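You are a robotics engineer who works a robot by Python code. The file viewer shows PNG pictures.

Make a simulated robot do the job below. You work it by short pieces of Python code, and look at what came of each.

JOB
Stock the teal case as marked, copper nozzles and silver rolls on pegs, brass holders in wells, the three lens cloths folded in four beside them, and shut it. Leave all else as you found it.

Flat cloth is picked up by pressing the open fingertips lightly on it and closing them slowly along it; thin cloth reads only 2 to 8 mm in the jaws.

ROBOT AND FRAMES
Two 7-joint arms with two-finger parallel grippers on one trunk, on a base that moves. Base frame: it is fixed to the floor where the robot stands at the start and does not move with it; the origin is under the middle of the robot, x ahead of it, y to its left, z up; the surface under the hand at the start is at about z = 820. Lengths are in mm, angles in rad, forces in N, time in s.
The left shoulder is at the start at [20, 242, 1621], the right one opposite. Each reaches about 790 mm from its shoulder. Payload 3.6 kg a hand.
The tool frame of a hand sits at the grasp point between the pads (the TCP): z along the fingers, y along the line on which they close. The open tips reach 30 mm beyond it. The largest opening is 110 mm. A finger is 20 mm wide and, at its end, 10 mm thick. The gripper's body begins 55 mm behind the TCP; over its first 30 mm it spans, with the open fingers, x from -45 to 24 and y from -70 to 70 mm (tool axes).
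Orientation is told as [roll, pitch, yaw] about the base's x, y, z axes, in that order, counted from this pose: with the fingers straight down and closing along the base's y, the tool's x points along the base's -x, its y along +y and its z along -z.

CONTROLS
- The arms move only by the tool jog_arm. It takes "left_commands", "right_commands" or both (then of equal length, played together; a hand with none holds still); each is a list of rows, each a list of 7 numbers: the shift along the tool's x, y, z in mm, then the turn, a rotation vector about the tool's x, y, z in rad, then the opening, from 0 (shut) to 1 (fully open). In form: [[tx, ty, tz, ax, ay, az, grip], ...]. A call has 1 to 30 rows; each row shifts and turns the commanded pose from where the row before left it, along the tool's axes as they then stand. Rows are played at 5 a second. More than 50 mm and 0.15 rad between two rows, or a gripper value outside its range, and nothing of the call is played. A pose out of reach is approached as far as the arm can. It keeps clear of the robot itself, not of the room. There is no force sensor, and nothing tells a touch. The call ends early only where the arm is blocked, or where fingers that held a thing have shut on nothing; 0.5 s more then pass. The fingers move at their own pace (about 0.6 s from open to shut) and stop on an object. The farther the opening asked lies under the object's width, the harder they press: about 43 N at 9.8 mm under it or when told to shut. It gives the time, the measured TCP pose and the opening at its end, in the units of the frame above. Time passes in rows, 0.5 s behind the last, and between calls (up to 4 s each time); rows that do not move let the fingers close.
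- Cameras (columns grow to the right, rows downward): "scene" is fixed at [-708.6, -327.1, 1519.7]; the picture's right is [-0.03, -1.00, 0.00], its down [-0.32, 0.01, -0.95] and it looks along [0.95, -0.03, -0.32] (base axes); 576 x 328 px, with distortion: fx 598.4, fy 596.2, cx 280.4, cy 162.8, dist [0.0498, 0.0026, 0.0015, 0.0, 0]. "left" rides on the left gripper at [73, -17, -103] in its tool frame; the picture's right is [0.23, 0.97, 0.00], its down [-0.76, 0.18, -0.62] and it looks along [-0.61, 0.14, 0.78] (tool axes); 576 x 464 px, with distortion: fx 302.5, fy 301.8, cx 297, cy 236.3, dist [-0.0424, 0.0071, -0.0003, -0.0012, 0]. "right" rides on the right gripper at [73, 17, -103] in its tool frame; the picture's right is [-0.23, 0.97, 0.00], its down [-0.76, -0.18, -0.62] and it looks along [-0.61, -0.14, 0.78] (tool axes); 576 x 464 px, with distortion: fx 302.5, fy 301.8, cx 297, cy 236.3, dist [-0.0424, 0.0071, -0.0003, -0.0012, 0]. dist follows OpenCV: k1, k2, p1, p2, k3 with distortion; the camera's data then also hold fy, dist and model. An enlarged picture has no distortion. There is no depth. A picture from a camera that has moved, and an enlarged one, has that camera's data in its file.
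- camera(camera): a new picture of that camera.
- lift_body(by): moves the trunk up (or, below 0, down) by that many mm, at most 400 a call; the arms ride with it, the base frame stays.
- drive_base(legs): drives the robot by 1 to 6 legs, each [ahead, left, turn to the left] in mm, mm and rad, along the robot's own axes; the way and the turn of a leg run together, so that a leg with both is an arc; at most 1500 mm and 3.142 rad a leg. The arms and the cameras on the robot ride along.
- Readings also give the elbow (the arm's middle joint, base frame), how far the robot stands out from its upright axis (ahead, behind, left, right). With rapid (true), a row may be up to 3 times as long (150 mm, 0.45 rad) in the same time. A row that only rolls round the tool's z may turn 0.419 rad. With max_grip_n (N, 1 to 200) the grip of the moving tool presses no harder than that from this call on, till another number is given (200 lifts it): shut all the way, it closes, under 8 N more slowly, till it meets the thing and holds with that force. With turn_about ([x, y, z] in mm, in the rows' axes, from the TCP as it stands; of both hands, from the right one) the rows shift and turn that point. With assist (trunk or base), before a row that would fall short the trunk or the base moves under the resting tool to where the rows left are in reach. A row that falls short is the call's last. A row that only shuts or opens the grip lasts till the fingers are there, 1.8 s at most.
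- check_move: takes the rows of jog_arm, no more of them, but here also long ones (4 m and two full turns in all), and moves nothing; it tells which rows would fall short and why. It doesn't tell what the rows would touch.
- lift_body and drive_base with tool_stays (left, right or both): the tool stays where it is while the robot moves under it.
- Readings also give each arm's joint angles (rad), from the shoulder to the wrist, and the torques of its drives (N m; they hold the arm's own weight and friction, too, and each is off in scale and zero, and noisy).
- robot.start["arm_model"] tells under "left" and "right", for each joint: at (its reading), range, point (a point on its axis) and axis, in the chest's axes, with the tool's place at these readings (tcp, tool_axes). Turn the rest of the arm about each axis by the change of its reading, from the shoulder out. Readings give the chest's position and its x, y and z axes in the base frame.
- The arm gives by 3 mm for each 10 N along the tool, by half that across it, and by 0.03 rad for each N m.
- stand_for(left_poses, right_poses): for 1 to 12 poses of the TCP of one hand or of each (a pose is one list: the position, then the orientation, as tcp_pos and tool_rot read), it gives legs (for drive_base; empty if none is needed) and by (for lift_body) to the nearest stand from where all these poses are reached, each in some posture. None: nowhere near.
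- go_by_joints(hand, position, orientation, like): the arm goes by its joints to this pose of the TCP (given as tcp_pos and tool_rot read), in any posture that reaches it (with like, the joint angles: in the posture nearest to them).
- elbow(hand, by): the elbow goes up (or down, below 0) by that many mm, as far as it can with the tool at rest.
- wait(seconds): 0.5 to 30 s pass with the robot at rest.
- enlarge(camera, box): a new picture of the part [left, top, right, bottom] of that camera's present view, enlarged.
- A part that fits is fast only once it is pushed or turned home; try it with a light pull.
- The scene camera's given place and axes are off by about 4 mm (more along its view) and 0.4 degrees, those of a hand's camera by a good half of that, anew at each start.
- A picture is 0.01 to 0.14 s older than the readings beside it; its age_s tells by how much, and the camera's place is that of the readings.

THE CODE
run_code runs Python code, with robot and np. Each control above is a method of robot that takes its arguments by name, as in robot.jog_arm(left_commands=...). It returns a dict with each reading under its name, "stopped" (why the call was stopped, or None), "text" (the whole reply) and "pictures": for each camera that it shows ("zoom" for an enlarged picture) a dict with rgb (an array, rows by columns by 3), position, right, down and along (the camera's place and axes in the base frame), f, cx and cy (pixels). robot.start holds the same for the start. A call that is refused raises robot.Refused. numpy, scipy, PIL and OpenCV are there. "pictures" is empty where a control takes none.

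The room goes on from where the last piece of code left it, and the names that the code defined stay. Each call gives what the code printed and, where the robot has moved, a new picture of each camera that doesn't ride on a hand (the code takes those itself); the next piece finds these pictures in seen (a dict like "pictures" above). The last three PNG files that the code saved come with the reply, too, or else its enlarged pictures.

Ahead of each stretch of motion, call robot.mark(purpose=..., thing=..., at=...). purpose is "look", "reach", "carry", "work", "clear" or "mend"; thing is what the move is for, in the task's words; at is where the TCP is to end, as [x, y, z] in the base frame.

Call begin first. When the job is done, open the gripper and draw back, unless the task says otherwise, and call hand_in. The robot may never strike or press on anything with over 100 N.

Request:
begin()

```text
The code runs in /workdir/runs/start0.
t: 0.0
left_tcp_pos: [281.8, -54.9, 1127.6]
left_tool_rot: [0.0, -0.003, 0.002]
left_opening: 109.9
left_joint angles: [0.264, -0.11, -0.974, 1.395, 0.813, -1.997, 1.642]
left_joint torques: [6.15, -8.64, 0.81, 7.1, -0.07, 0.0, 0.1]
left_elbow: [116.0, 183.1, 1329.0]
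right_tcp_pos: [293.2, -409.7, 1156.4]
right_tool_rot: [-0.005, -0.005, 0.005]
right_opening: 109.9
right_joint angles: [0.002, 1.075, -0.539, 1.792, 1.342, -1.456, 0.892]
right_joint torques: [6.37, 9.97, 5.06, 3.49, 0.01, -0.05, 0.06]
right_elbow: [44.8, -508.9, 1459.8]
trunk travel left (down, up): [-734.0, 29.0]
robot x, y, heading: [1.6, 0.9, -0.004]
stands out: [350.0, 270.0, 300.0, 580.0]
chest position: [0.4, -0.6, 1621.2]
chest axes: [[1.0, 0.0, -0.0004], [0.0, 1.0, 0.0002], [0.0004, -0.0002, 1.0]]
at 0 s; pictures: scene
```

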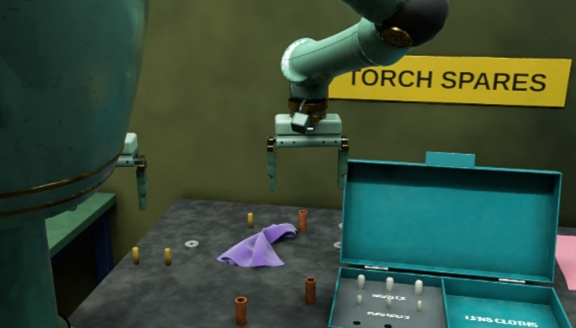

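```python
from PIL import Image
import cv2, json
print({k:(v if k not in('pictures',) else list(v.keys())) for k,v in robot.start.items()})
def save(p,name,s=2):
    im=Image.fromarray(p['rgb']); im=im.resize((im.width*s,im.height*s),Image.LANCZOS); im.save(name)
P={}
for c in ['scene','left','right']:
    r=robot.camera(camera=c)
    P[c]=r['pictures'][c]
    print(c,{k:v for k,v in P[c].items() if k!='rgb'})
    save(P[c],c+'.png')
```

```text
{'stopped': None, 'text': 't: 0.0\nleft_tcp_pos: [281.8, -54.9, 1127.6]\nleft_tool_rot: [0.0, -0.003, 0.002]\nleft_opening: 109.9\nleft_joint angles: [0.264, -0.11, -0.974, 1.395, 0.813, -1.997, 1.642]\nleft_joint torques: [6.15, -8.64, 0.81, 7.1, -0.07, 0.0, 0.1]\nleft_elbow: [116.0, 183.1, 1329.0]\nright_tcp_pos: [293.2, -409.7, 1156.4]\nright_tool_rot: [-0.005, -0.005, 0.005]\nright_opening: 109.9\nright_joint angles: [0.002, 1.075, -0.539, 1.792, 1.342, -1.456, 0.892]\nright_joint torques: [6.37, 9.97, 5.06, 3.49, 0.01, -0.05, 0.06]\nright_elbow: [44.8, -508.9, 1459.8]\ntrunk travel left (down, up): [-734.0, 29.0]\nrobot x, y, heading: [1.6, 0.9, -0.004]\nstands out: [350.0, 270.0, 300.0, 580.0]\nchest position: [0.4, -0.6, 1621.2]\nchest axes: [[1.0, 0.0, -0.0004], [0.0, 1.0, 0.0002], [0.0004, -0.0002, 1.0]]', 't': 0.0, 'left_tcp_pos': [281.8, -54.9, 1127.6], 'left_tool_rot': [0.0, -0.003, 0.002], 'left_opening': 109.9, 'left_joint angles': [0.264, -0.11, -0.974, 1.395, 0.813, -1.997, 1.642], 'left_joint torques': [6.15, -8.64, 0.81, 7.1, -0.07, 0.0, 0.1], 'left_elbow': [116.0, 183.1, 1329.0], 'right_tcp_pos': [293.2, -409.7, 1156.4], 'right_tool_rot': [-0.005, -0.005, 0.005], 'right_opening': 109.9, 'right_joint angles': [0.002, 1.075, -0.539, 1.792, 1.342, -1.456, 0.892], 'right_joint torques': [6.37, 9.97, 5.06, 3.49, 0.01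, -0.05, 0.06], 'right_elbow': [44.8, -508.9, 1459.8], 'trunk travel left (down, up)': [-734.0, 29.0], 'robot x, y, heading': [1.6, 0.9, -0.004], 'stands out': [350.0, 270.0, 300.0, 580.0], 'chest position': [0.4, -0.6, 1621.2], 'chest axes': [[1.0, 0.0, -0.0004], [0.0, 1.0, 0.0002], [0.0004, -0.0002, 1.0]], 'pictures': ['scene', 'right', 'left'], 'arm_model': {'left': {'at': [0.2632, -0.11065, -0.97354, 1.39469, 0.81367, -1.99718, 1.64166], 'range': [[-1.15192, 2.96706], [-0.40143, 2.56563], [-2.56563, 2.56563], [0.03491, 2.51327], [-2.86234, 2.86234], [-2.86234, 2.86234], [-3.00197, 3.00197]], 'point': [[19.6, 174.1, 0.2], [19.6, 242.1, 0.2], [43.9, 231.7, -89.6], [115.5, 183.6, -292.3], [171.6, 108.3, -315.3], [280.6, -54.0, -303.0], [280.8, -54.0, -358.0]], 'axis': [[0.0, -1.0, 0.0002], [0.9655, 0.0001, 0.2604], [-0.2588, 0.1106, 0.9596], [-0.8146, -0.5589, -0.1553], [-0.5565, 0.8285, -0.0629], [-0.8659, 0.0598, 0.4967], [-0.004, 0.0009, 1.0]], 'slides': [False, False, False, False, False, False, False], 'tcp': [281.3, -54.1, -493.0], 'tool_axes': [[-1.0, -0.0021, -0.004], [-0.0021, 1.0, -0.0009], [0.004, -0.0009, -1.0]]}, 'right': {'at': [0.0014, 1.07582, -0.53861, 1.79228, 1.34251, -1.45491, 0.89239], 'range': [[-1.15192, 2.96706], [-0.40143, 2.56563], [-2.56563, 2.56563], [0.03491, 2.51327], [-2.86234, 2.86234], [-2.86234, 2.86234], [-3.00197, 3.00197]], 'point': [[19.6, -173.3, 0.3], [19.6, -241.3, 0.3], [19.7, -323.7, -44.1], [44.9, -508.8, -161.0], [127.7, -492.6, -208.2], [291.8, -408.2, -273.8], [292.1, -408.5, -328.8]], 'axis': [[0.0, -1.0, 0.0002], [-1.0, 0.0, -0.0016], [0.0008, -0.8801, -0.4748], [0.5118, -0.4076, 0.7563], [0.838, 0.4309, -0.3348], [0.6792, -0.5434, -0.4933], [0.0054, -0.0059, -1.0]], 'slides': [False, False, False, False, False, False, False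], 'tcp': [292.8, -409.3, -463.8], 'tool_axes': [[-1.0, -0.0044, -0.0054], [-0.0044, 1.0, -0.0059], [0.0054, -0.0059, -1.0]]}}}
scene {'position': array([-708.6, -327.1, 1519.7]), 'right': array([-0.0328, -0.9995,  0.    ]), 'down': array([-0.3238,  0.0106, -0.9461]), 'along': array([ 0.9456, -0.031 , -0.324 ]), 'f': 598.4, 'cx': 280.4, 'cy': 162.8, 'fy': 596.2, 'dist': array([0.0498, 0.0026, 0.0015, 0.    , 0.    ]), 'model': 'radial', 'age_s': 0.083}
left {'position': array([ 209.5,  -72.1, 1229.2]), 'right': array([-2.297e-01,  9.733e-01,  2.000e-04]), 'down': array([0.7609, 0.1794, 0.6236]), 'along': array([ 0.6069,  0.1435, -0.7818]), 'f': 302.5, 'cx': 297.0, 'cy': 236.3, 'fy': 301.8, 'dist': array([-0.0424,  0.0071, -0.0003, -0.0012,  0.    ]), 'model': 'radial', 'age_s': 0.103}
right {'position': array([ 220.8, -391.9, 1259.1]), 'right': array([ 0.2223,  0.9749, -0.0042]), 'down': array([ 0.7614, -0.171 ,  0.6254]), 'along': array([ 0.6091, -0.1423, -0.7803]), 'f': 302.5, 'cx': 297.0, 'cy': 236.3, 'fy': 301.8, 'dist': array([-0.0424,  0.0071, -0.0003, -0.0012,  0.    ]), 'model': 'radial', 'age_s': 0.113}
at 0 s; pictures: scene.png, left.png, right.png
```

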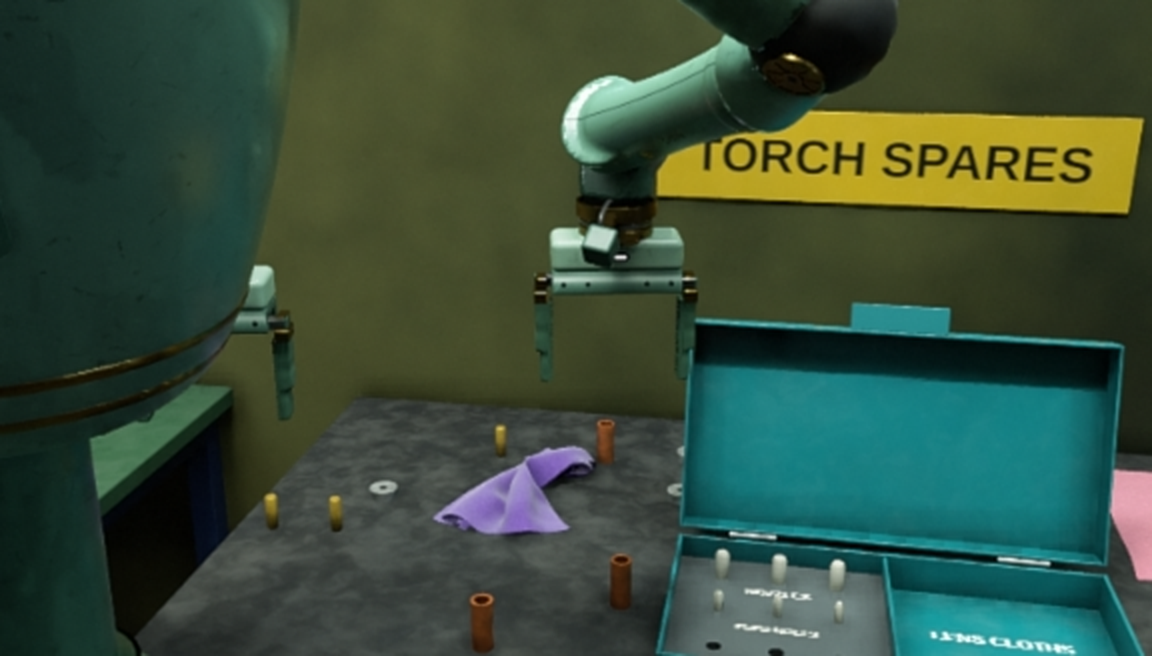

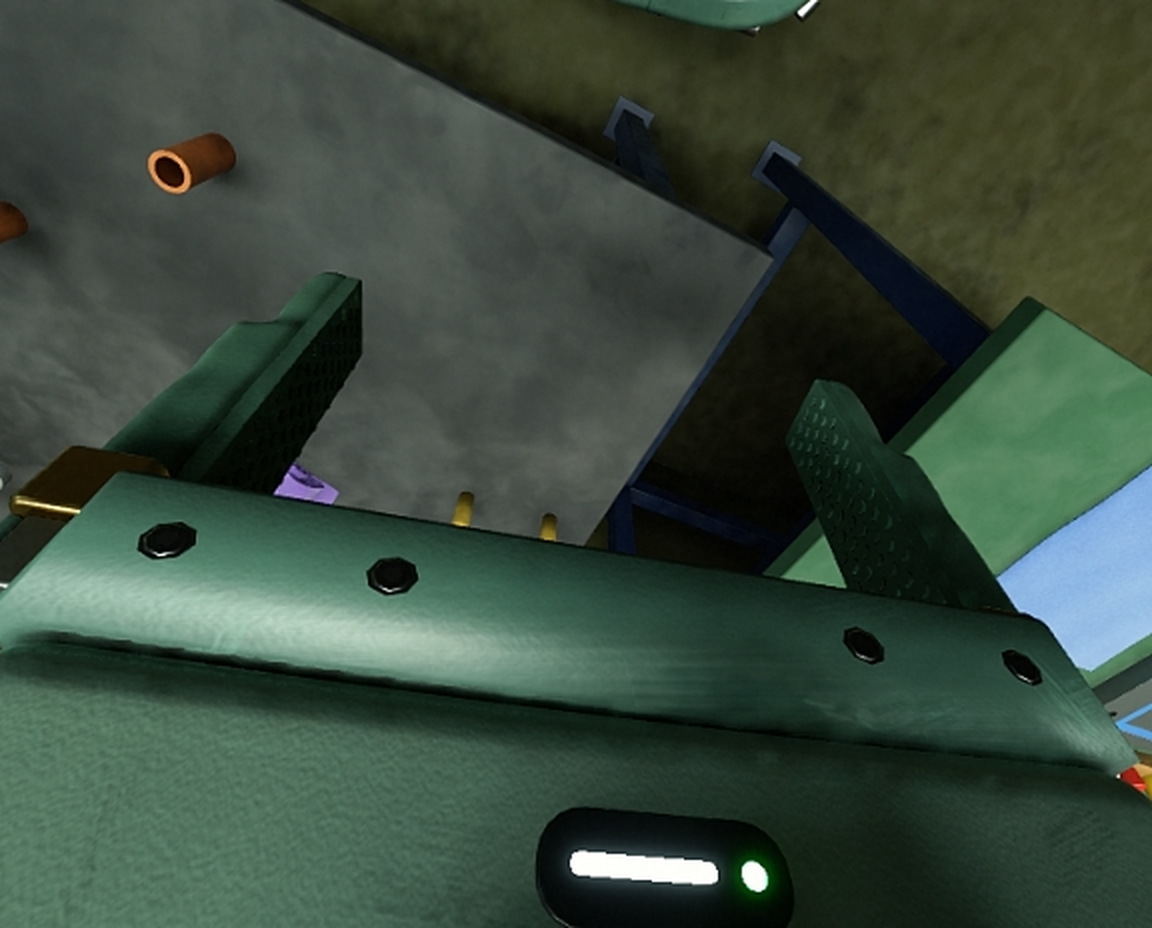

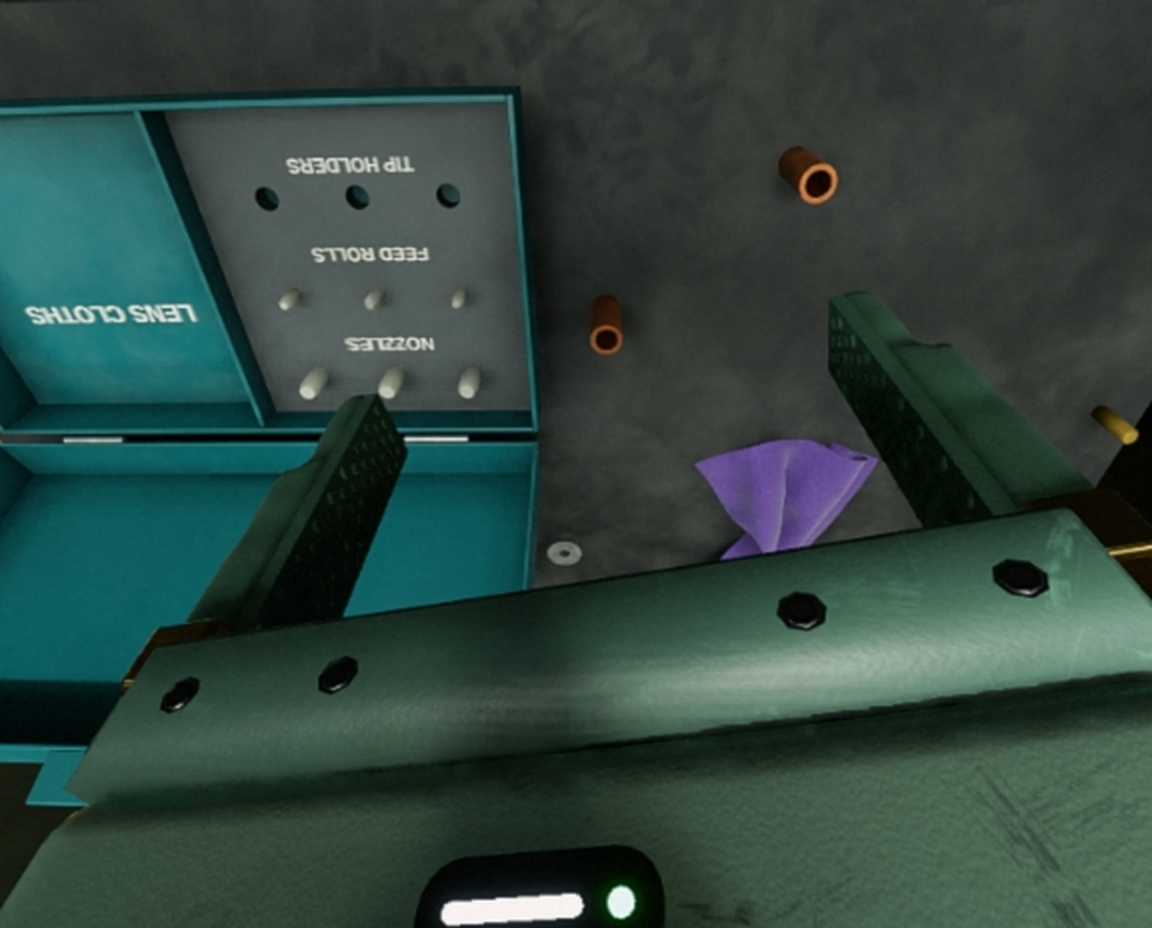

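```python
Z={}
def zoom(cam,box,name=None):
    r=robot.enlarge(camera=cam,box=box); p=r['pictures']['zoom']
    if name: Image.fromarray(p['rgb']).save(name); Z[name]=p
    return p
p=zoom('scene',[110,185,270,328],'z1.png'); print(p['rgb'].shape,{k:v for k,v in p.items() if k!='rgb'})
p=zoom('scene',[210,185,370,328],'z2.png')
p=zoom('scene',[330,140,576,328],'z3.png')
```

```text
(326, 576, 3) {'position': array([-708.6, -327.1, 1519.7]), 'right': array([-0.0328, -0.9995,  0.    ]), 'down': array([-0.3238,  0.0106, -0.9461]), 'along': array([ 0.9456, -0.031 , -0.324 ]), 'f': 1367.8, 'cx': 493.7, 'cy': -50.7, 'age_s': 0.083}
at 0 s; pictures: z1.png, z2.png, z3.png
```

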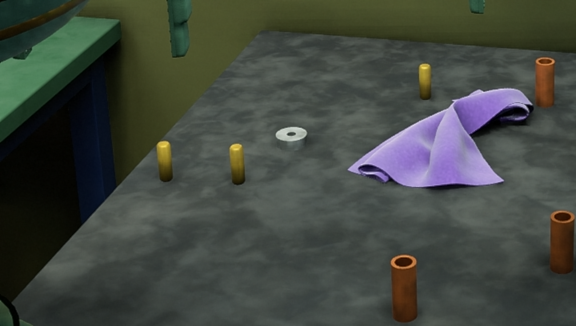

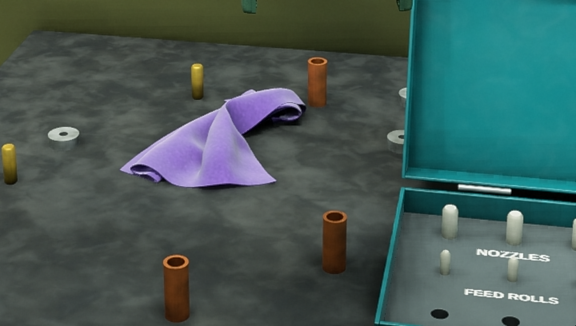

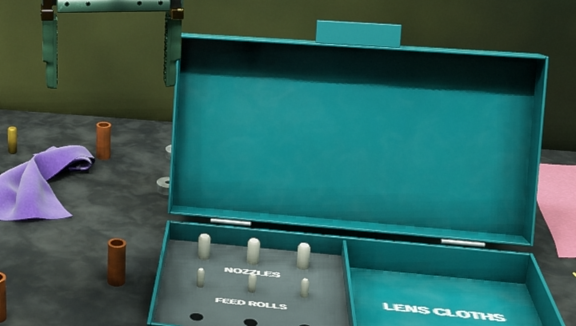

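```python
from scipy.spatial.transform import Rotation as Rot
def ray(p,u,v):
    fx=p['f']; fy=p.get('fy',p['f'])
    if 'dist' in p and p['dist'] is not None:
        K=np.array([[fx,0,p['cx']],[0,fy,p['cy']],[0,0,1.]])
        x,y=cv2.undistortPointsIter(np.array([[[u,v]]],float),K,np.array(p['dist'],float),None,None,(cv2.TERM_CRITERIA_COUNT|cv2.TERM_CRITERIA_EPS,50,1e-9))[0,0]
    else:
        x,y=(u-p['cx'])/fx,(v-p['cy'])/fy
    d=np.array(p['along'])+x*np.array(p['right'])+y*np.array(p['down'])
    return np.array(p['position'],float),d/np.linalg.norm(d)
def onz(p,u,v,z):
    o,d=ray(p,u,v); return o+d*(z-o[2])/d[2]
def proj(p,X):
    X=np.atleast_2d(np.array(X,float))-np.array(p['position'])
    c=np.stack([X@np.array(p['right']),X@np.array(p['down']),X@np.array(p['along'])],1)
    x,y=c[:,0]/c[:,2],c[:,1]/c[:,2]
    if 'dist' in p and p['dist'] is not None:
        k1,k2,p1,p2,k3=p['dist']; r2=x*x+y*y; f=1+k1*r2+k2*r2**2+k3*r2**3
        x,y=x*f+2*p1*x*y+p2*(r2+2*x*x), y*f+p1*(r2+2*y*y)+2*p2*x*y
    return np.stack([x*p['f']+p['cx'],y*p.get('fy',p['f'])+p['cy']],1)
def tri(*rays):
    A=np.zeros((3,3));b=np.zeros(3)
    for o,d in rays:
        M=np.eye(3)-np.outer(d,d);A+=M;b+=M@o
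    X=np.linalg.solve(A,b)
    return X,[float(np.linalg.norm(np.cross(X-o,d))) for o,d in rays]
np.set_printoptions(precision=1,suppress=True,linewidth=150)
zoom('left',[440,180,576,420],'z1.png')
zoom('scene',[500,210,576,328],'z2.png')
zoom('right',[0,20,280,240],'z3.png')
S=P['scene'];R=P['right'];L=P['left']
print(tri(ray(S,482/2,599/2),ray(R,817/2,183/2),ray(L,170/2,171/2)))
print(tri(ray(S,621/2,559/2),ray(R,606/2,339/2)))
print(tri(ray(S,713/2,646/2),ray(R,448/2,196/2)))
print(tri(ray(S,335/2,497/2),ray(R,1131/2,436/2)))
```

```text
(array([ 334.1, -282.6,  873.9]), [1.143644241968217, 0.8815352960671058, 1.792638534918222])
(array([ 406.2, -427.3,  875.9]), [0.06411522478521973, 0.06411522478525486])
(array([ 300.4, -509.8,  839. ]), [0.21343819946872158, 0.21343819946881779])
(array([ 516. , -102.4,  918.2]), [21.25913597706935, 21.25913597706942])
at 0 s; pictures: z1.png, z2.png, z3.png
```

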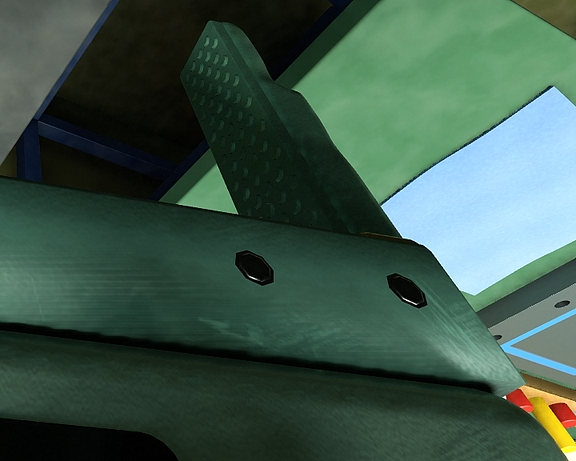

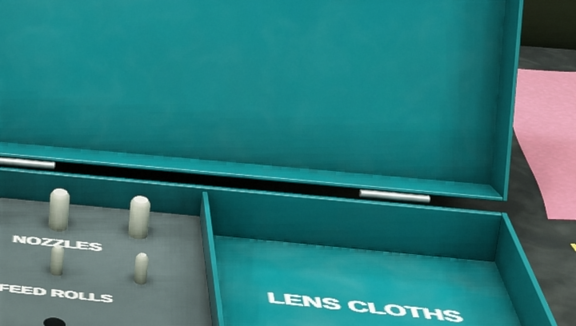

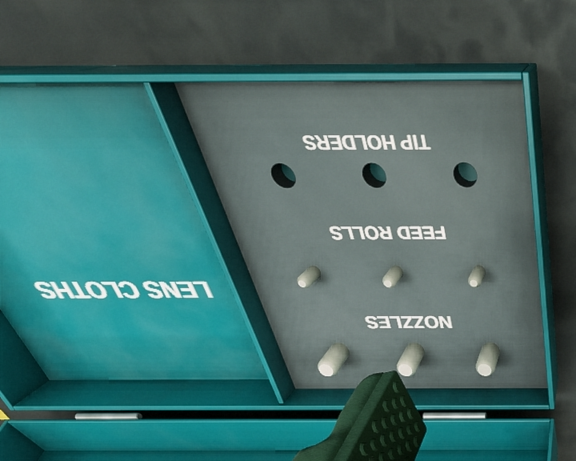

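```python
def s2(p,u,v,z): return onz(p,u/2,v/2,z)
print('table corner far-left',s2(S,358,398,820),'left edge',s2(S,140,635,820), 'far right',s2(S,1150,455,820))
print('near-left corner',s2(L,772,257,820),'near edge',s2(L,280,0,820),'left edge',s2(L,585,543,820))
print('holders',s2(S,271,527,820),s2(S,335,530,820),s2(S,501,455,820))
print('nozzles',s2(S,483,647,820),s2(S,621,604,820),s2(S,605,460,820))
print('rolls',s2(S,383,487,830),s2(S,680,490,830),s2(S,686,452,830),s2(R,564,552,830))
print('purple',[s2(S,*q,820) for q in [(434,519),(569,530),(595,465),(540,450)]])
print('pink',[s2(S,*q,820) for q in [(1115,470),(1150,472),(1135,580),(1150,580)]])
print('case corners', tri(ray(S,681/2,535/2),ray(R,537/2,428/2)), tri(ray(S,887/2,558/2),ray(R,262/2,423/2)))
for z in (860,870): print('front',z,s2(R,514,97,z),s2(R,137,110,z),s2(S,1106,574,z))
print('lid top',tri(ray(S,852/2,303/2),ray(R,82/2,805/2)),tri(ray(S,950/2,309/2),ray(R,26/2,802/2)))
for z in (700,750,800,850): print('side table',z,s2(L,1030,298,z),s2(L,765,572,z),s2(S,232,388,z),s2(S,100,495,z))
```

```text
table corner far-left [1000.8  -72.6  820. ] left edge [370.3  67.5 820. ] far right [  764.9 -1176.1   820. ]
near-left corner [316.9  77.6 820. ] near edge [ 246.  -238.2  820. ] left edge [613.   14.5 820. ]
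holders [594.2 -20.4 820. ] [583.5 -98.4 820. ] [ 787.7 -294.2  820. ]
nozzles [ 334.  -282.9  820. ] [ 408.6 -428.2  820. ] [ 767.1 -435.5  820. ]
rolls [ 675.9 -146.1  830. ] [ 654.8 -522.9  830. ] [ 767.8 -545.5  830. ] [ 650.2 -523.   830. ]
purple [array([ 606.6, -215.1,  820. ]), array([ 573.2, -379. ,  820. ]), array([ 751.9, -421. ,  820. ]), array([ 802.1, -347.9,  820. ])]
pink [array([  719.7, -1107.4,   820. ]), array([  713., -1150.,   820.]), array([ 445.5, -998.6,  820. ]), array([  445.3, -1015. ,   820. ])]
case corners (array([ 474.6, -498.7,  865.2]), [1.142641075801802, 1.1426410758018735]) (array([ 424.1, -714.4,  861.4]), [1.563335277119655, 1.5633352771195468])
front 860 [ 254.1 -447.8  860. ] [ 208.1 -664.6  860. ] [ 391.7 -936.   860. ]
front 870 [ 253.3 -446.4  870. ] [ 208.5 -657.8  870. ] [ 375.1 -926.8  870. ]
lid top (array([ 425.5, -656.2, 1155. ]), [2.909592936227336, 2.909592936227204]) (array([ 488.8, -778.9, 1123.2]), [0.4733844481560117, 0.4733844481559125])
side table 700 [325.  371.9 700. ] [730.2 278.8 700. ] [1351.   206.7  700. ] [928.2 304.2 700. ]
side table 750 [314.1 329.9 750. ] [681.  245.7 750. ] [1225.4  174.2  750. ] [828.4 265.7 750. ]
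side table 800 [303.2 288.  800. ] [631.8 212.5 800. ] [1099.8  141.6  800. ] [728.5 227.2 800. ]
side table 850 [292.3 246.  850. ] [582.6 179.3 850. ] [974.1 109.  850. ] [628.7 188.7 850. ]
at 0 s; pictures: none, as the robot has not moved
```

```python
zoom('scene',[205,210,305,275],'z1.png')
zoom('right',[335,200,455,300],'z2.png')
zoom('left',[470,200,576,400],'z3.png')
```

```text
at 0 s; pictures: z1.png, z2.png, z3.png
```

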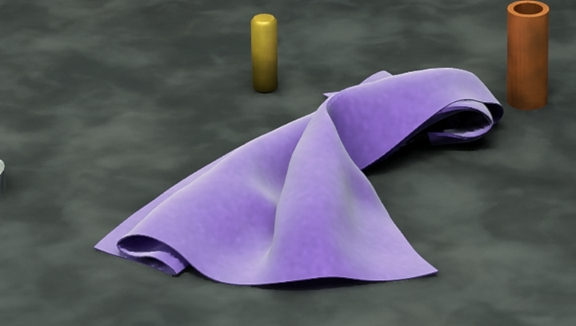

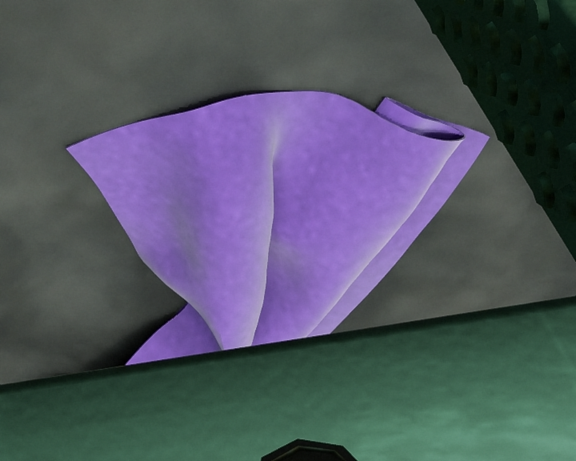

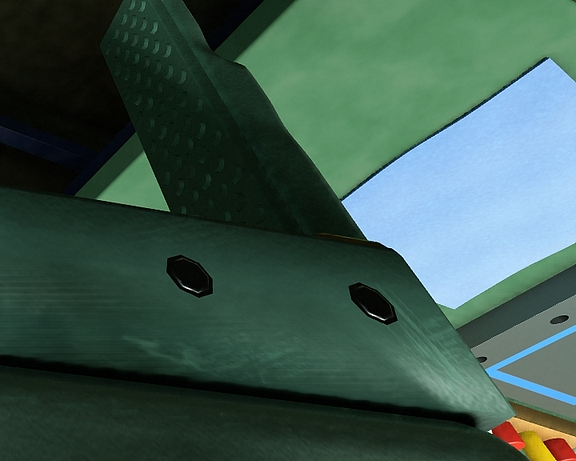

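```python
YT=-0.215
def q(**k):
    try:
        r=robot.stand_for(**k); print(r['text'] if r else r)
    except Exception as e: print('ERR',e)
q(right_poses=[[334,-283,860,0,0,YT]])
q(right_poses=[[334,-283,860,0,0,YT],[407,-428,860,0,0,YT],[430,-540,880,0,0,YT],[410,-650,880,0,0,YT]])
q(right_poses=[[767,-435,860,0,0,YT]])
q(right_poses=[[767,-435,860,0,0,YT],[768,-545,850,0,0,YT],[430,-540,880,0,0,YT],[410,-650,880,0,0,YT],[290,-600,880,0,0,YT]])
q(left_poses=[[767,-435,860,0,0,YT],[768,-545,850,0,0,YT],[430,-540,880,0,0,YT],[410,-650,880,0,0,YT],[290,-600,880,0,0,YT]])
r=robot.check_move(right_commands=[[-400,0,290,0,0,0,1]]);print(r['text'])
for z in (100,200,300,400): print(z,s2(L,750,30,z),s2(L,612,0,z),s2(L,805,10,z))
print('legs',s2(L,628,115,0),s2(L,775,162,0))
zoom('scene',[335,145,435,275],'z1.png')
zoom('right',[0,300,120,420],'z2.png')
zoom('right',[200,190,320,310],'z3.png')
```

```text
legs: []
by: -200.0
legs: [[75.0, -75.0, 0.0]]
by: -400.0
legs: [[150.0, -225.0, 0.0], [0.0, 0.0, 0.524]]
by: -400.0
legs: [[150.0, -225.0, 0.0], [0.0, 0.0, 1.047]]
by: -400.0
legs: [[150.0, -225.0, 0.0], [0.0, 0.0, -1.571]]
by: -400.0
right hand would fall short: row 1 (row 1: the arm is stretched; short by 300.0 mm and 0.0 rad; the last pose is in reach with the trunk moved by -550.0 mm; with assist the robot looks for a place from which the rows are in reach)
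100 [186.4 168.8 100. ] [200.2 -45.6 100. ] [142.4 240.3 100. ]
200 [188.4 147.4 200. ] [201.1 -48.  200. ] [148.3 212.6 200. ]
300 [190.5 126.1 300. ] [201.9 -50.3 300. ] [154.3 185.  300. ]
400 [192.5 104.8 400. ] [202.7 -52.7 400. ] [160.2 157.3 400. ]
legs [354.5  25.3   0. ] [364.5 311.8   0. ]
at 0 s; pictures: scene, z1.png, z2.png, z3.png
```

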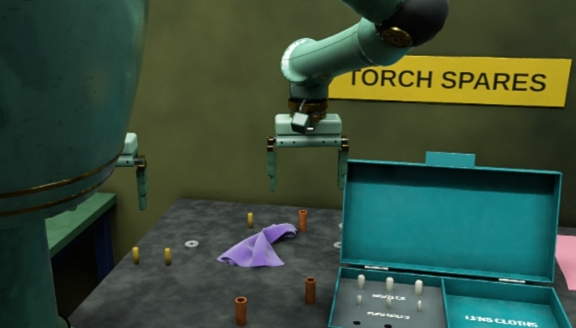

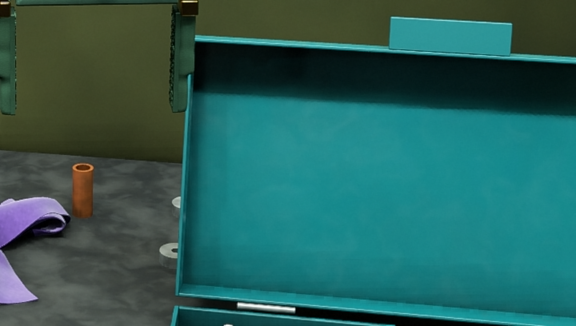

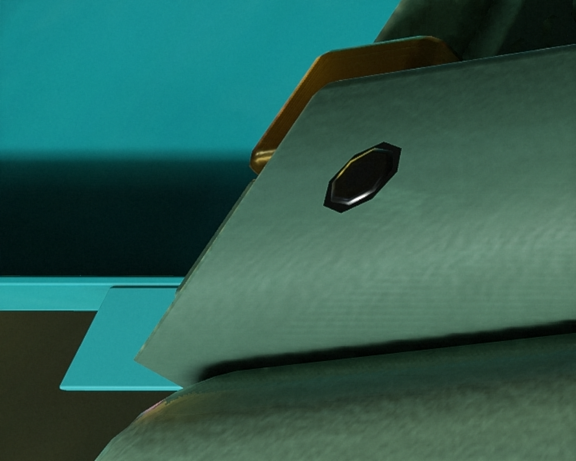

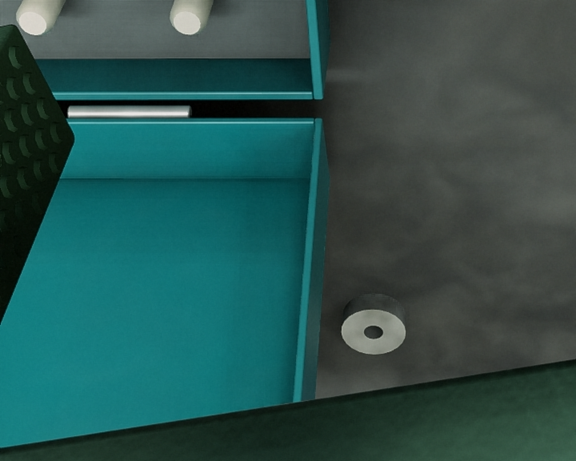

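```python
def zoom2(cam,box,name,s=2):
    p=zoom(cam,box); Z[name]=p
    im=Image.fromarray(p['rgb']); im.resize((im.width*s,im.height*s),Image.BICUBIC).save(name); return p
pa=zoom2('right',[120,80,270,215],'z1.png')
pb=zoom2('scene',[335,262,435,328],'z2.png')
pc=zoom2('right',[280,60,430,190],'z3.png')
```

```text
at 0 s; pictures: z1.png, z2.png, z3.png
```

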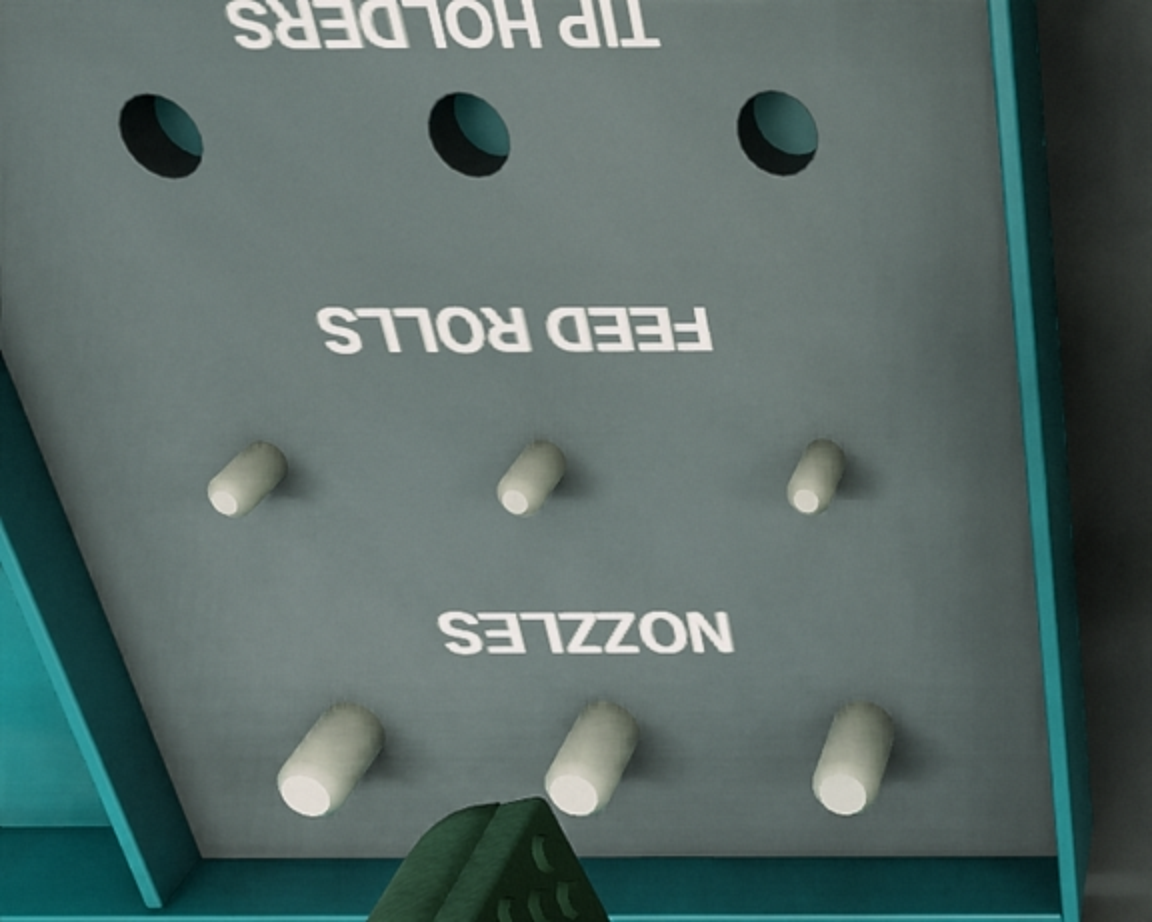

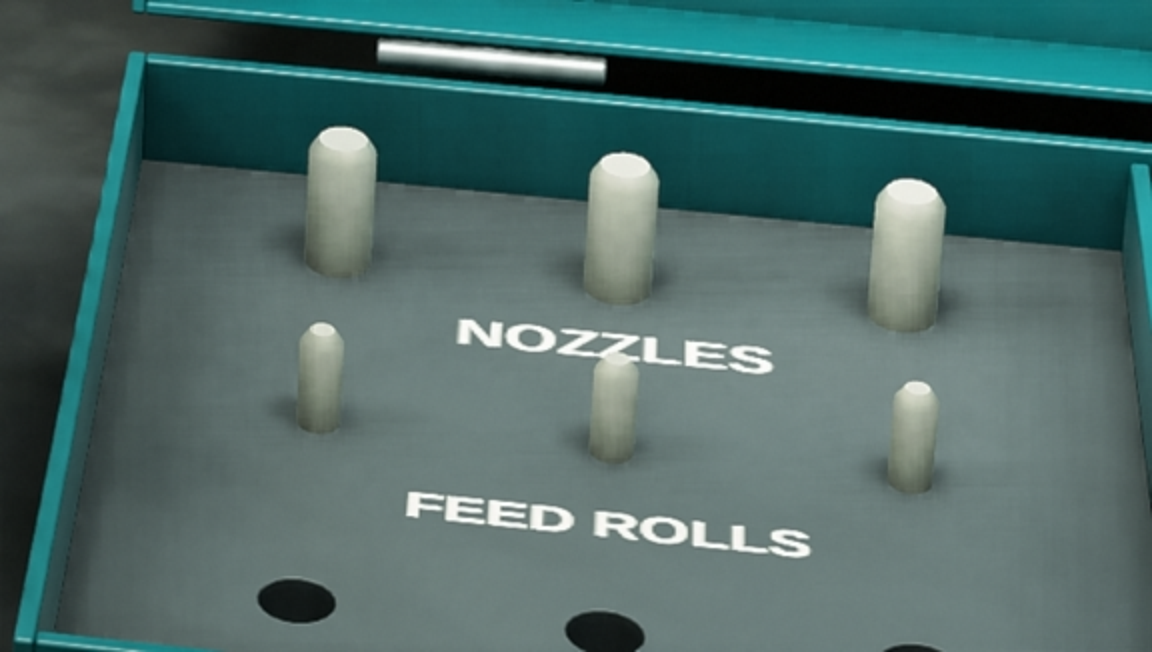

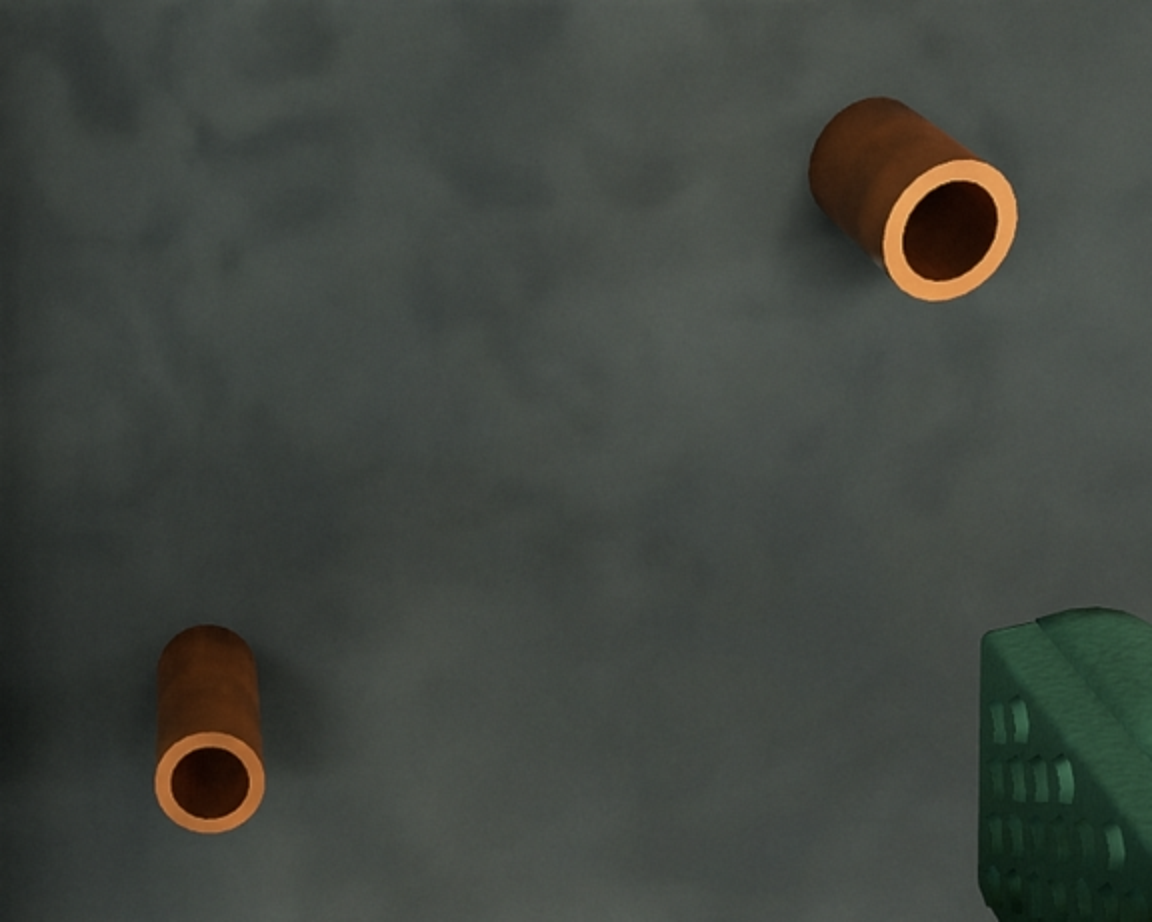

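```python
def r2(p,u,v): return ray(p,(u+.5)/2-.5,(v+.5)/2-.5)
def z2(p,u,v,z): return onz(p,(u+.5)/2-.5,(v+.5)/2-.5,z)
pairs={'NP1':((843,794),(342,138)),'NP2':((573,795),(624,164)),'NP3':((305,796),(910,190)),
'RP1':((806,501),(321,329)),'RP2':((515,502),(616,359)),'RP3':((224,503),(916,387)),
'W1':((778,133),(296,600)),'W2':((469,134),(604,633)),'corner':((1057,856),(143,158)),'corner2':((203,857),(1121,250))}
F={}
for k,(a,b) in pairs.items():
    X,e=tri(r2(pa,*a),r2(pb,*b)); F[k]=X; print(k,X,np.round(e,1))
F['W3']=z2(pa,161,136,F['W2'][2]);print(F['W3'])
print('peg dia',np.linalg.norm(z2(pa,813,780,865)-z2(pa,880,780,865)),np.linalg.norm(z2(pa,787,490,860)-z2(pa,830,490,860)),'well',np.linalg.norm(z2(pa,738,133,839)-z2(pa,819,133,839)))
print('nozzle od,id',np.linalg.norm(z2(pc,155,782,875)-z2(pc,265,782,875)),np.linalg.norm(z2(pc,171,782,875)-z2(pc,249,782,875)))
print('N2 top',z2(pc,210,782,875),'base',z2(pc,208,672,820),'N1 top',z2(pc,950,230,875),'base',z2(pc,870,165,820))
pd=zoom2('scene',[120,200,220,275],'z1.png')
pe=zoom2('scene',[225,265,325,328],'z2.png')
pf=zoom2('right',[250,245,315,300],'z3.png')
```

```text
NP1 [ 427.6 -538.   871. ] [0.1 0.1]
NP2 [ 414.5 -597.1  871. ] [0. 0.]
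NP3 [ 401.5 -656.   871. ] [0.1 0.1]
RP1 [ 364.  -523.9  862.5] [0.1 0.1]
RP2 [ 351.  -583.   862.2] [0.1 0.1]
RP3 [ 337.8 -641.9  862.5] [0. 0.]
W1 [ 300.  -509.6  840.1] [0.1 0.1]
W2 [ 286.8 -568.6  840. ] [0.1 0.1]
corner [ 470.8 -502.2  842.4] [1.2 1.2]
corner2 [ 426.3 -711.1  840.3] [0.5 0.5]
[ 273.8 -627.5  840. ]
peg dia 15.170495237407462 8.930781536048585 well 15.866720955936076
nozzle od,id 22.149328394376578 15.70588729237379
N2 top [ 407.1 -427.2  875. ] base [ 407.6 -427.1  820. ] N1 top [ 334.8 -282.8  875. ] base [ 335.9 -282.2  820. ]
at 0 s; pictures: z1.png, z2.png, z3.png
```

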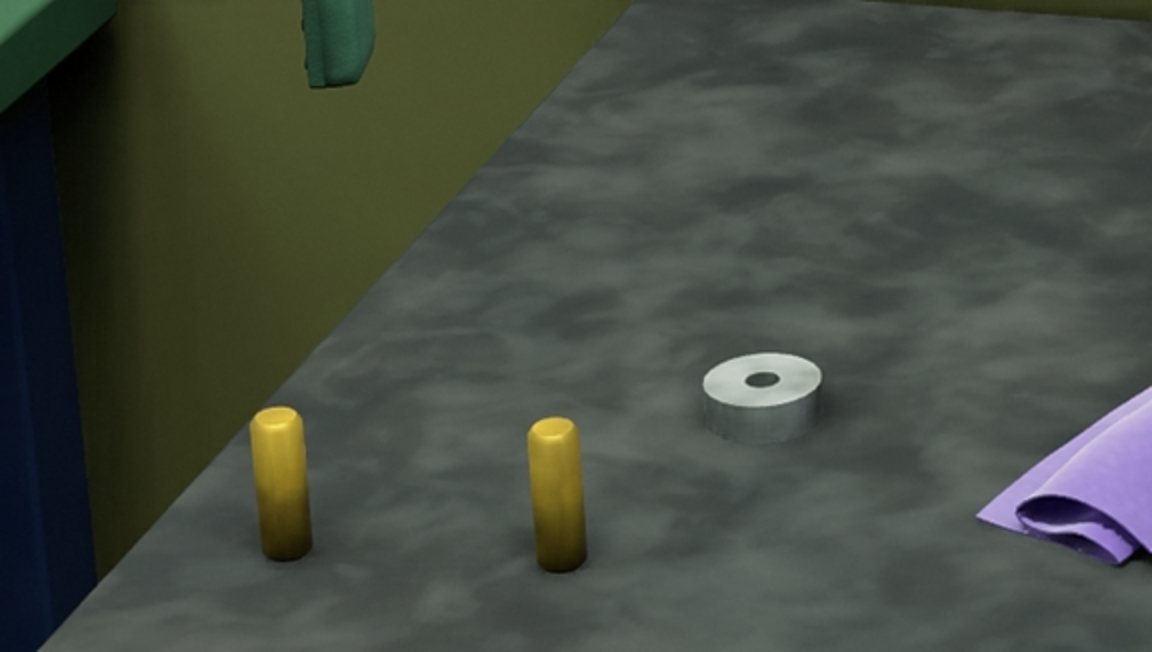

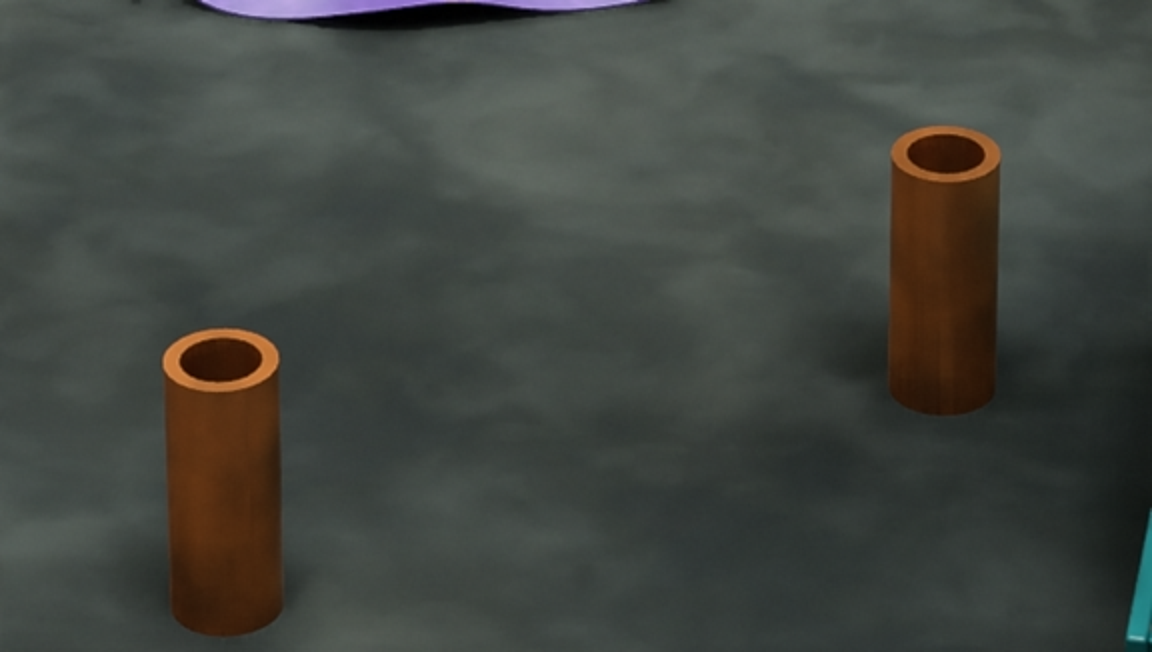

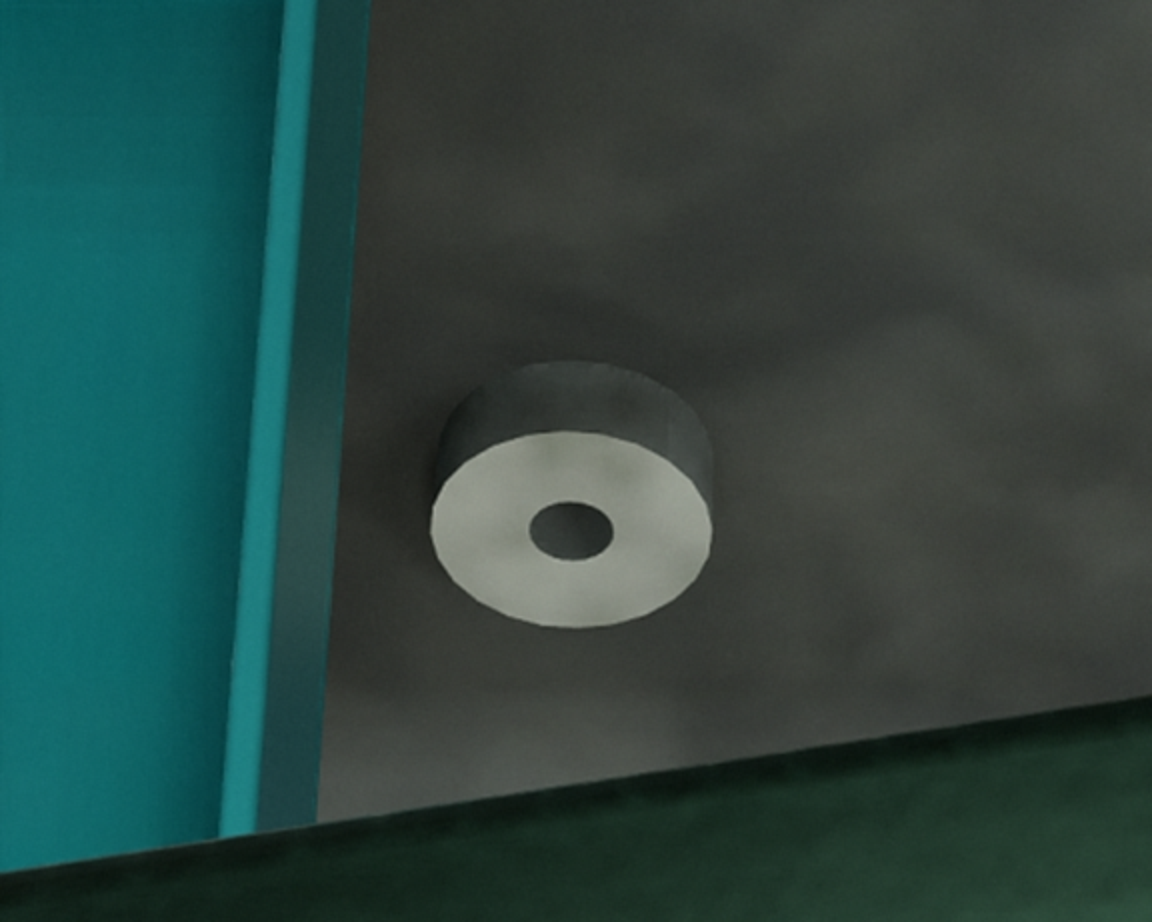

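```python
def dist(p,a,b,z): return np.linalg.norm(z2(p,*a,z)-z2(p,*b,z))
print('roll od',dist(pf,(431,530),(712,530),832),'id',dist(pf,(529,531),(614,531),832), z2(pf,571,531,832))
a=z2(pf,572,361,820); b=z2(pf,572,432,832); print(a,b)
print('holder d',dist(pd,(532,500),(584,500),840), z2(pd,562,560,820), z2(pd,553,427,862),z2(pd,287,548,820), z2(pd,278,416,862))
print('roll1',z2(pd,762,379,832),dist(pd,(703,379),(822,379),832))
print('N1',tri(r2(pe,221,359),r2(pc,950,230)),'N2',tri(r2(pe,946,153),r2(pc,210,782)))
print(z2(pe,227,602,820),z2(pe,942,387,820))
e1=F['NP1']-F['W1']; e2=F['NP1']-F['NP3']; print(np.arctan2(e1[1],e1[0]),np.arctan2(e2[1],e2[0])-np.pi/2)
pa=zoom2('scene',[400,145,500,185],'z1.png')
pb=zoom2('right',[0,350,70,410],'z2.png')
pc=zoom2('scene',[476,145,576,328],'z3.png')
```

```text
roll od 34.237927582700905 id 10.358516495696888 [ 650.4 -522.6  832. ]
[ 633.7 -518.7  820. ] [ 633.9 -518.2  832. ]
holder d 14.351981470339714 [586.4 -99.9 820. ] [ 584.6 -100.2  862. ] [595.9 -22.2 820. ] [593.7 -23.4 862. ]
roll1 [ 672.3 -146.6  832. ] 34.850494333068404
N1 (array([ 334.9, -282.6,  874.5]), [0.1238436994422887, 0.12384369944216805]) N2 (array([ 407.1, -427.3,  874.9]), [0.05241163181413267, 0.0524116318141242])
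[ 335.5 -282.4  820. ] [ 407.6 -427.4  820. ]
-0.21880343347457115 -0.21712178512878455
at 0 s; pictures: z1.png, z2.png, z3.png
```

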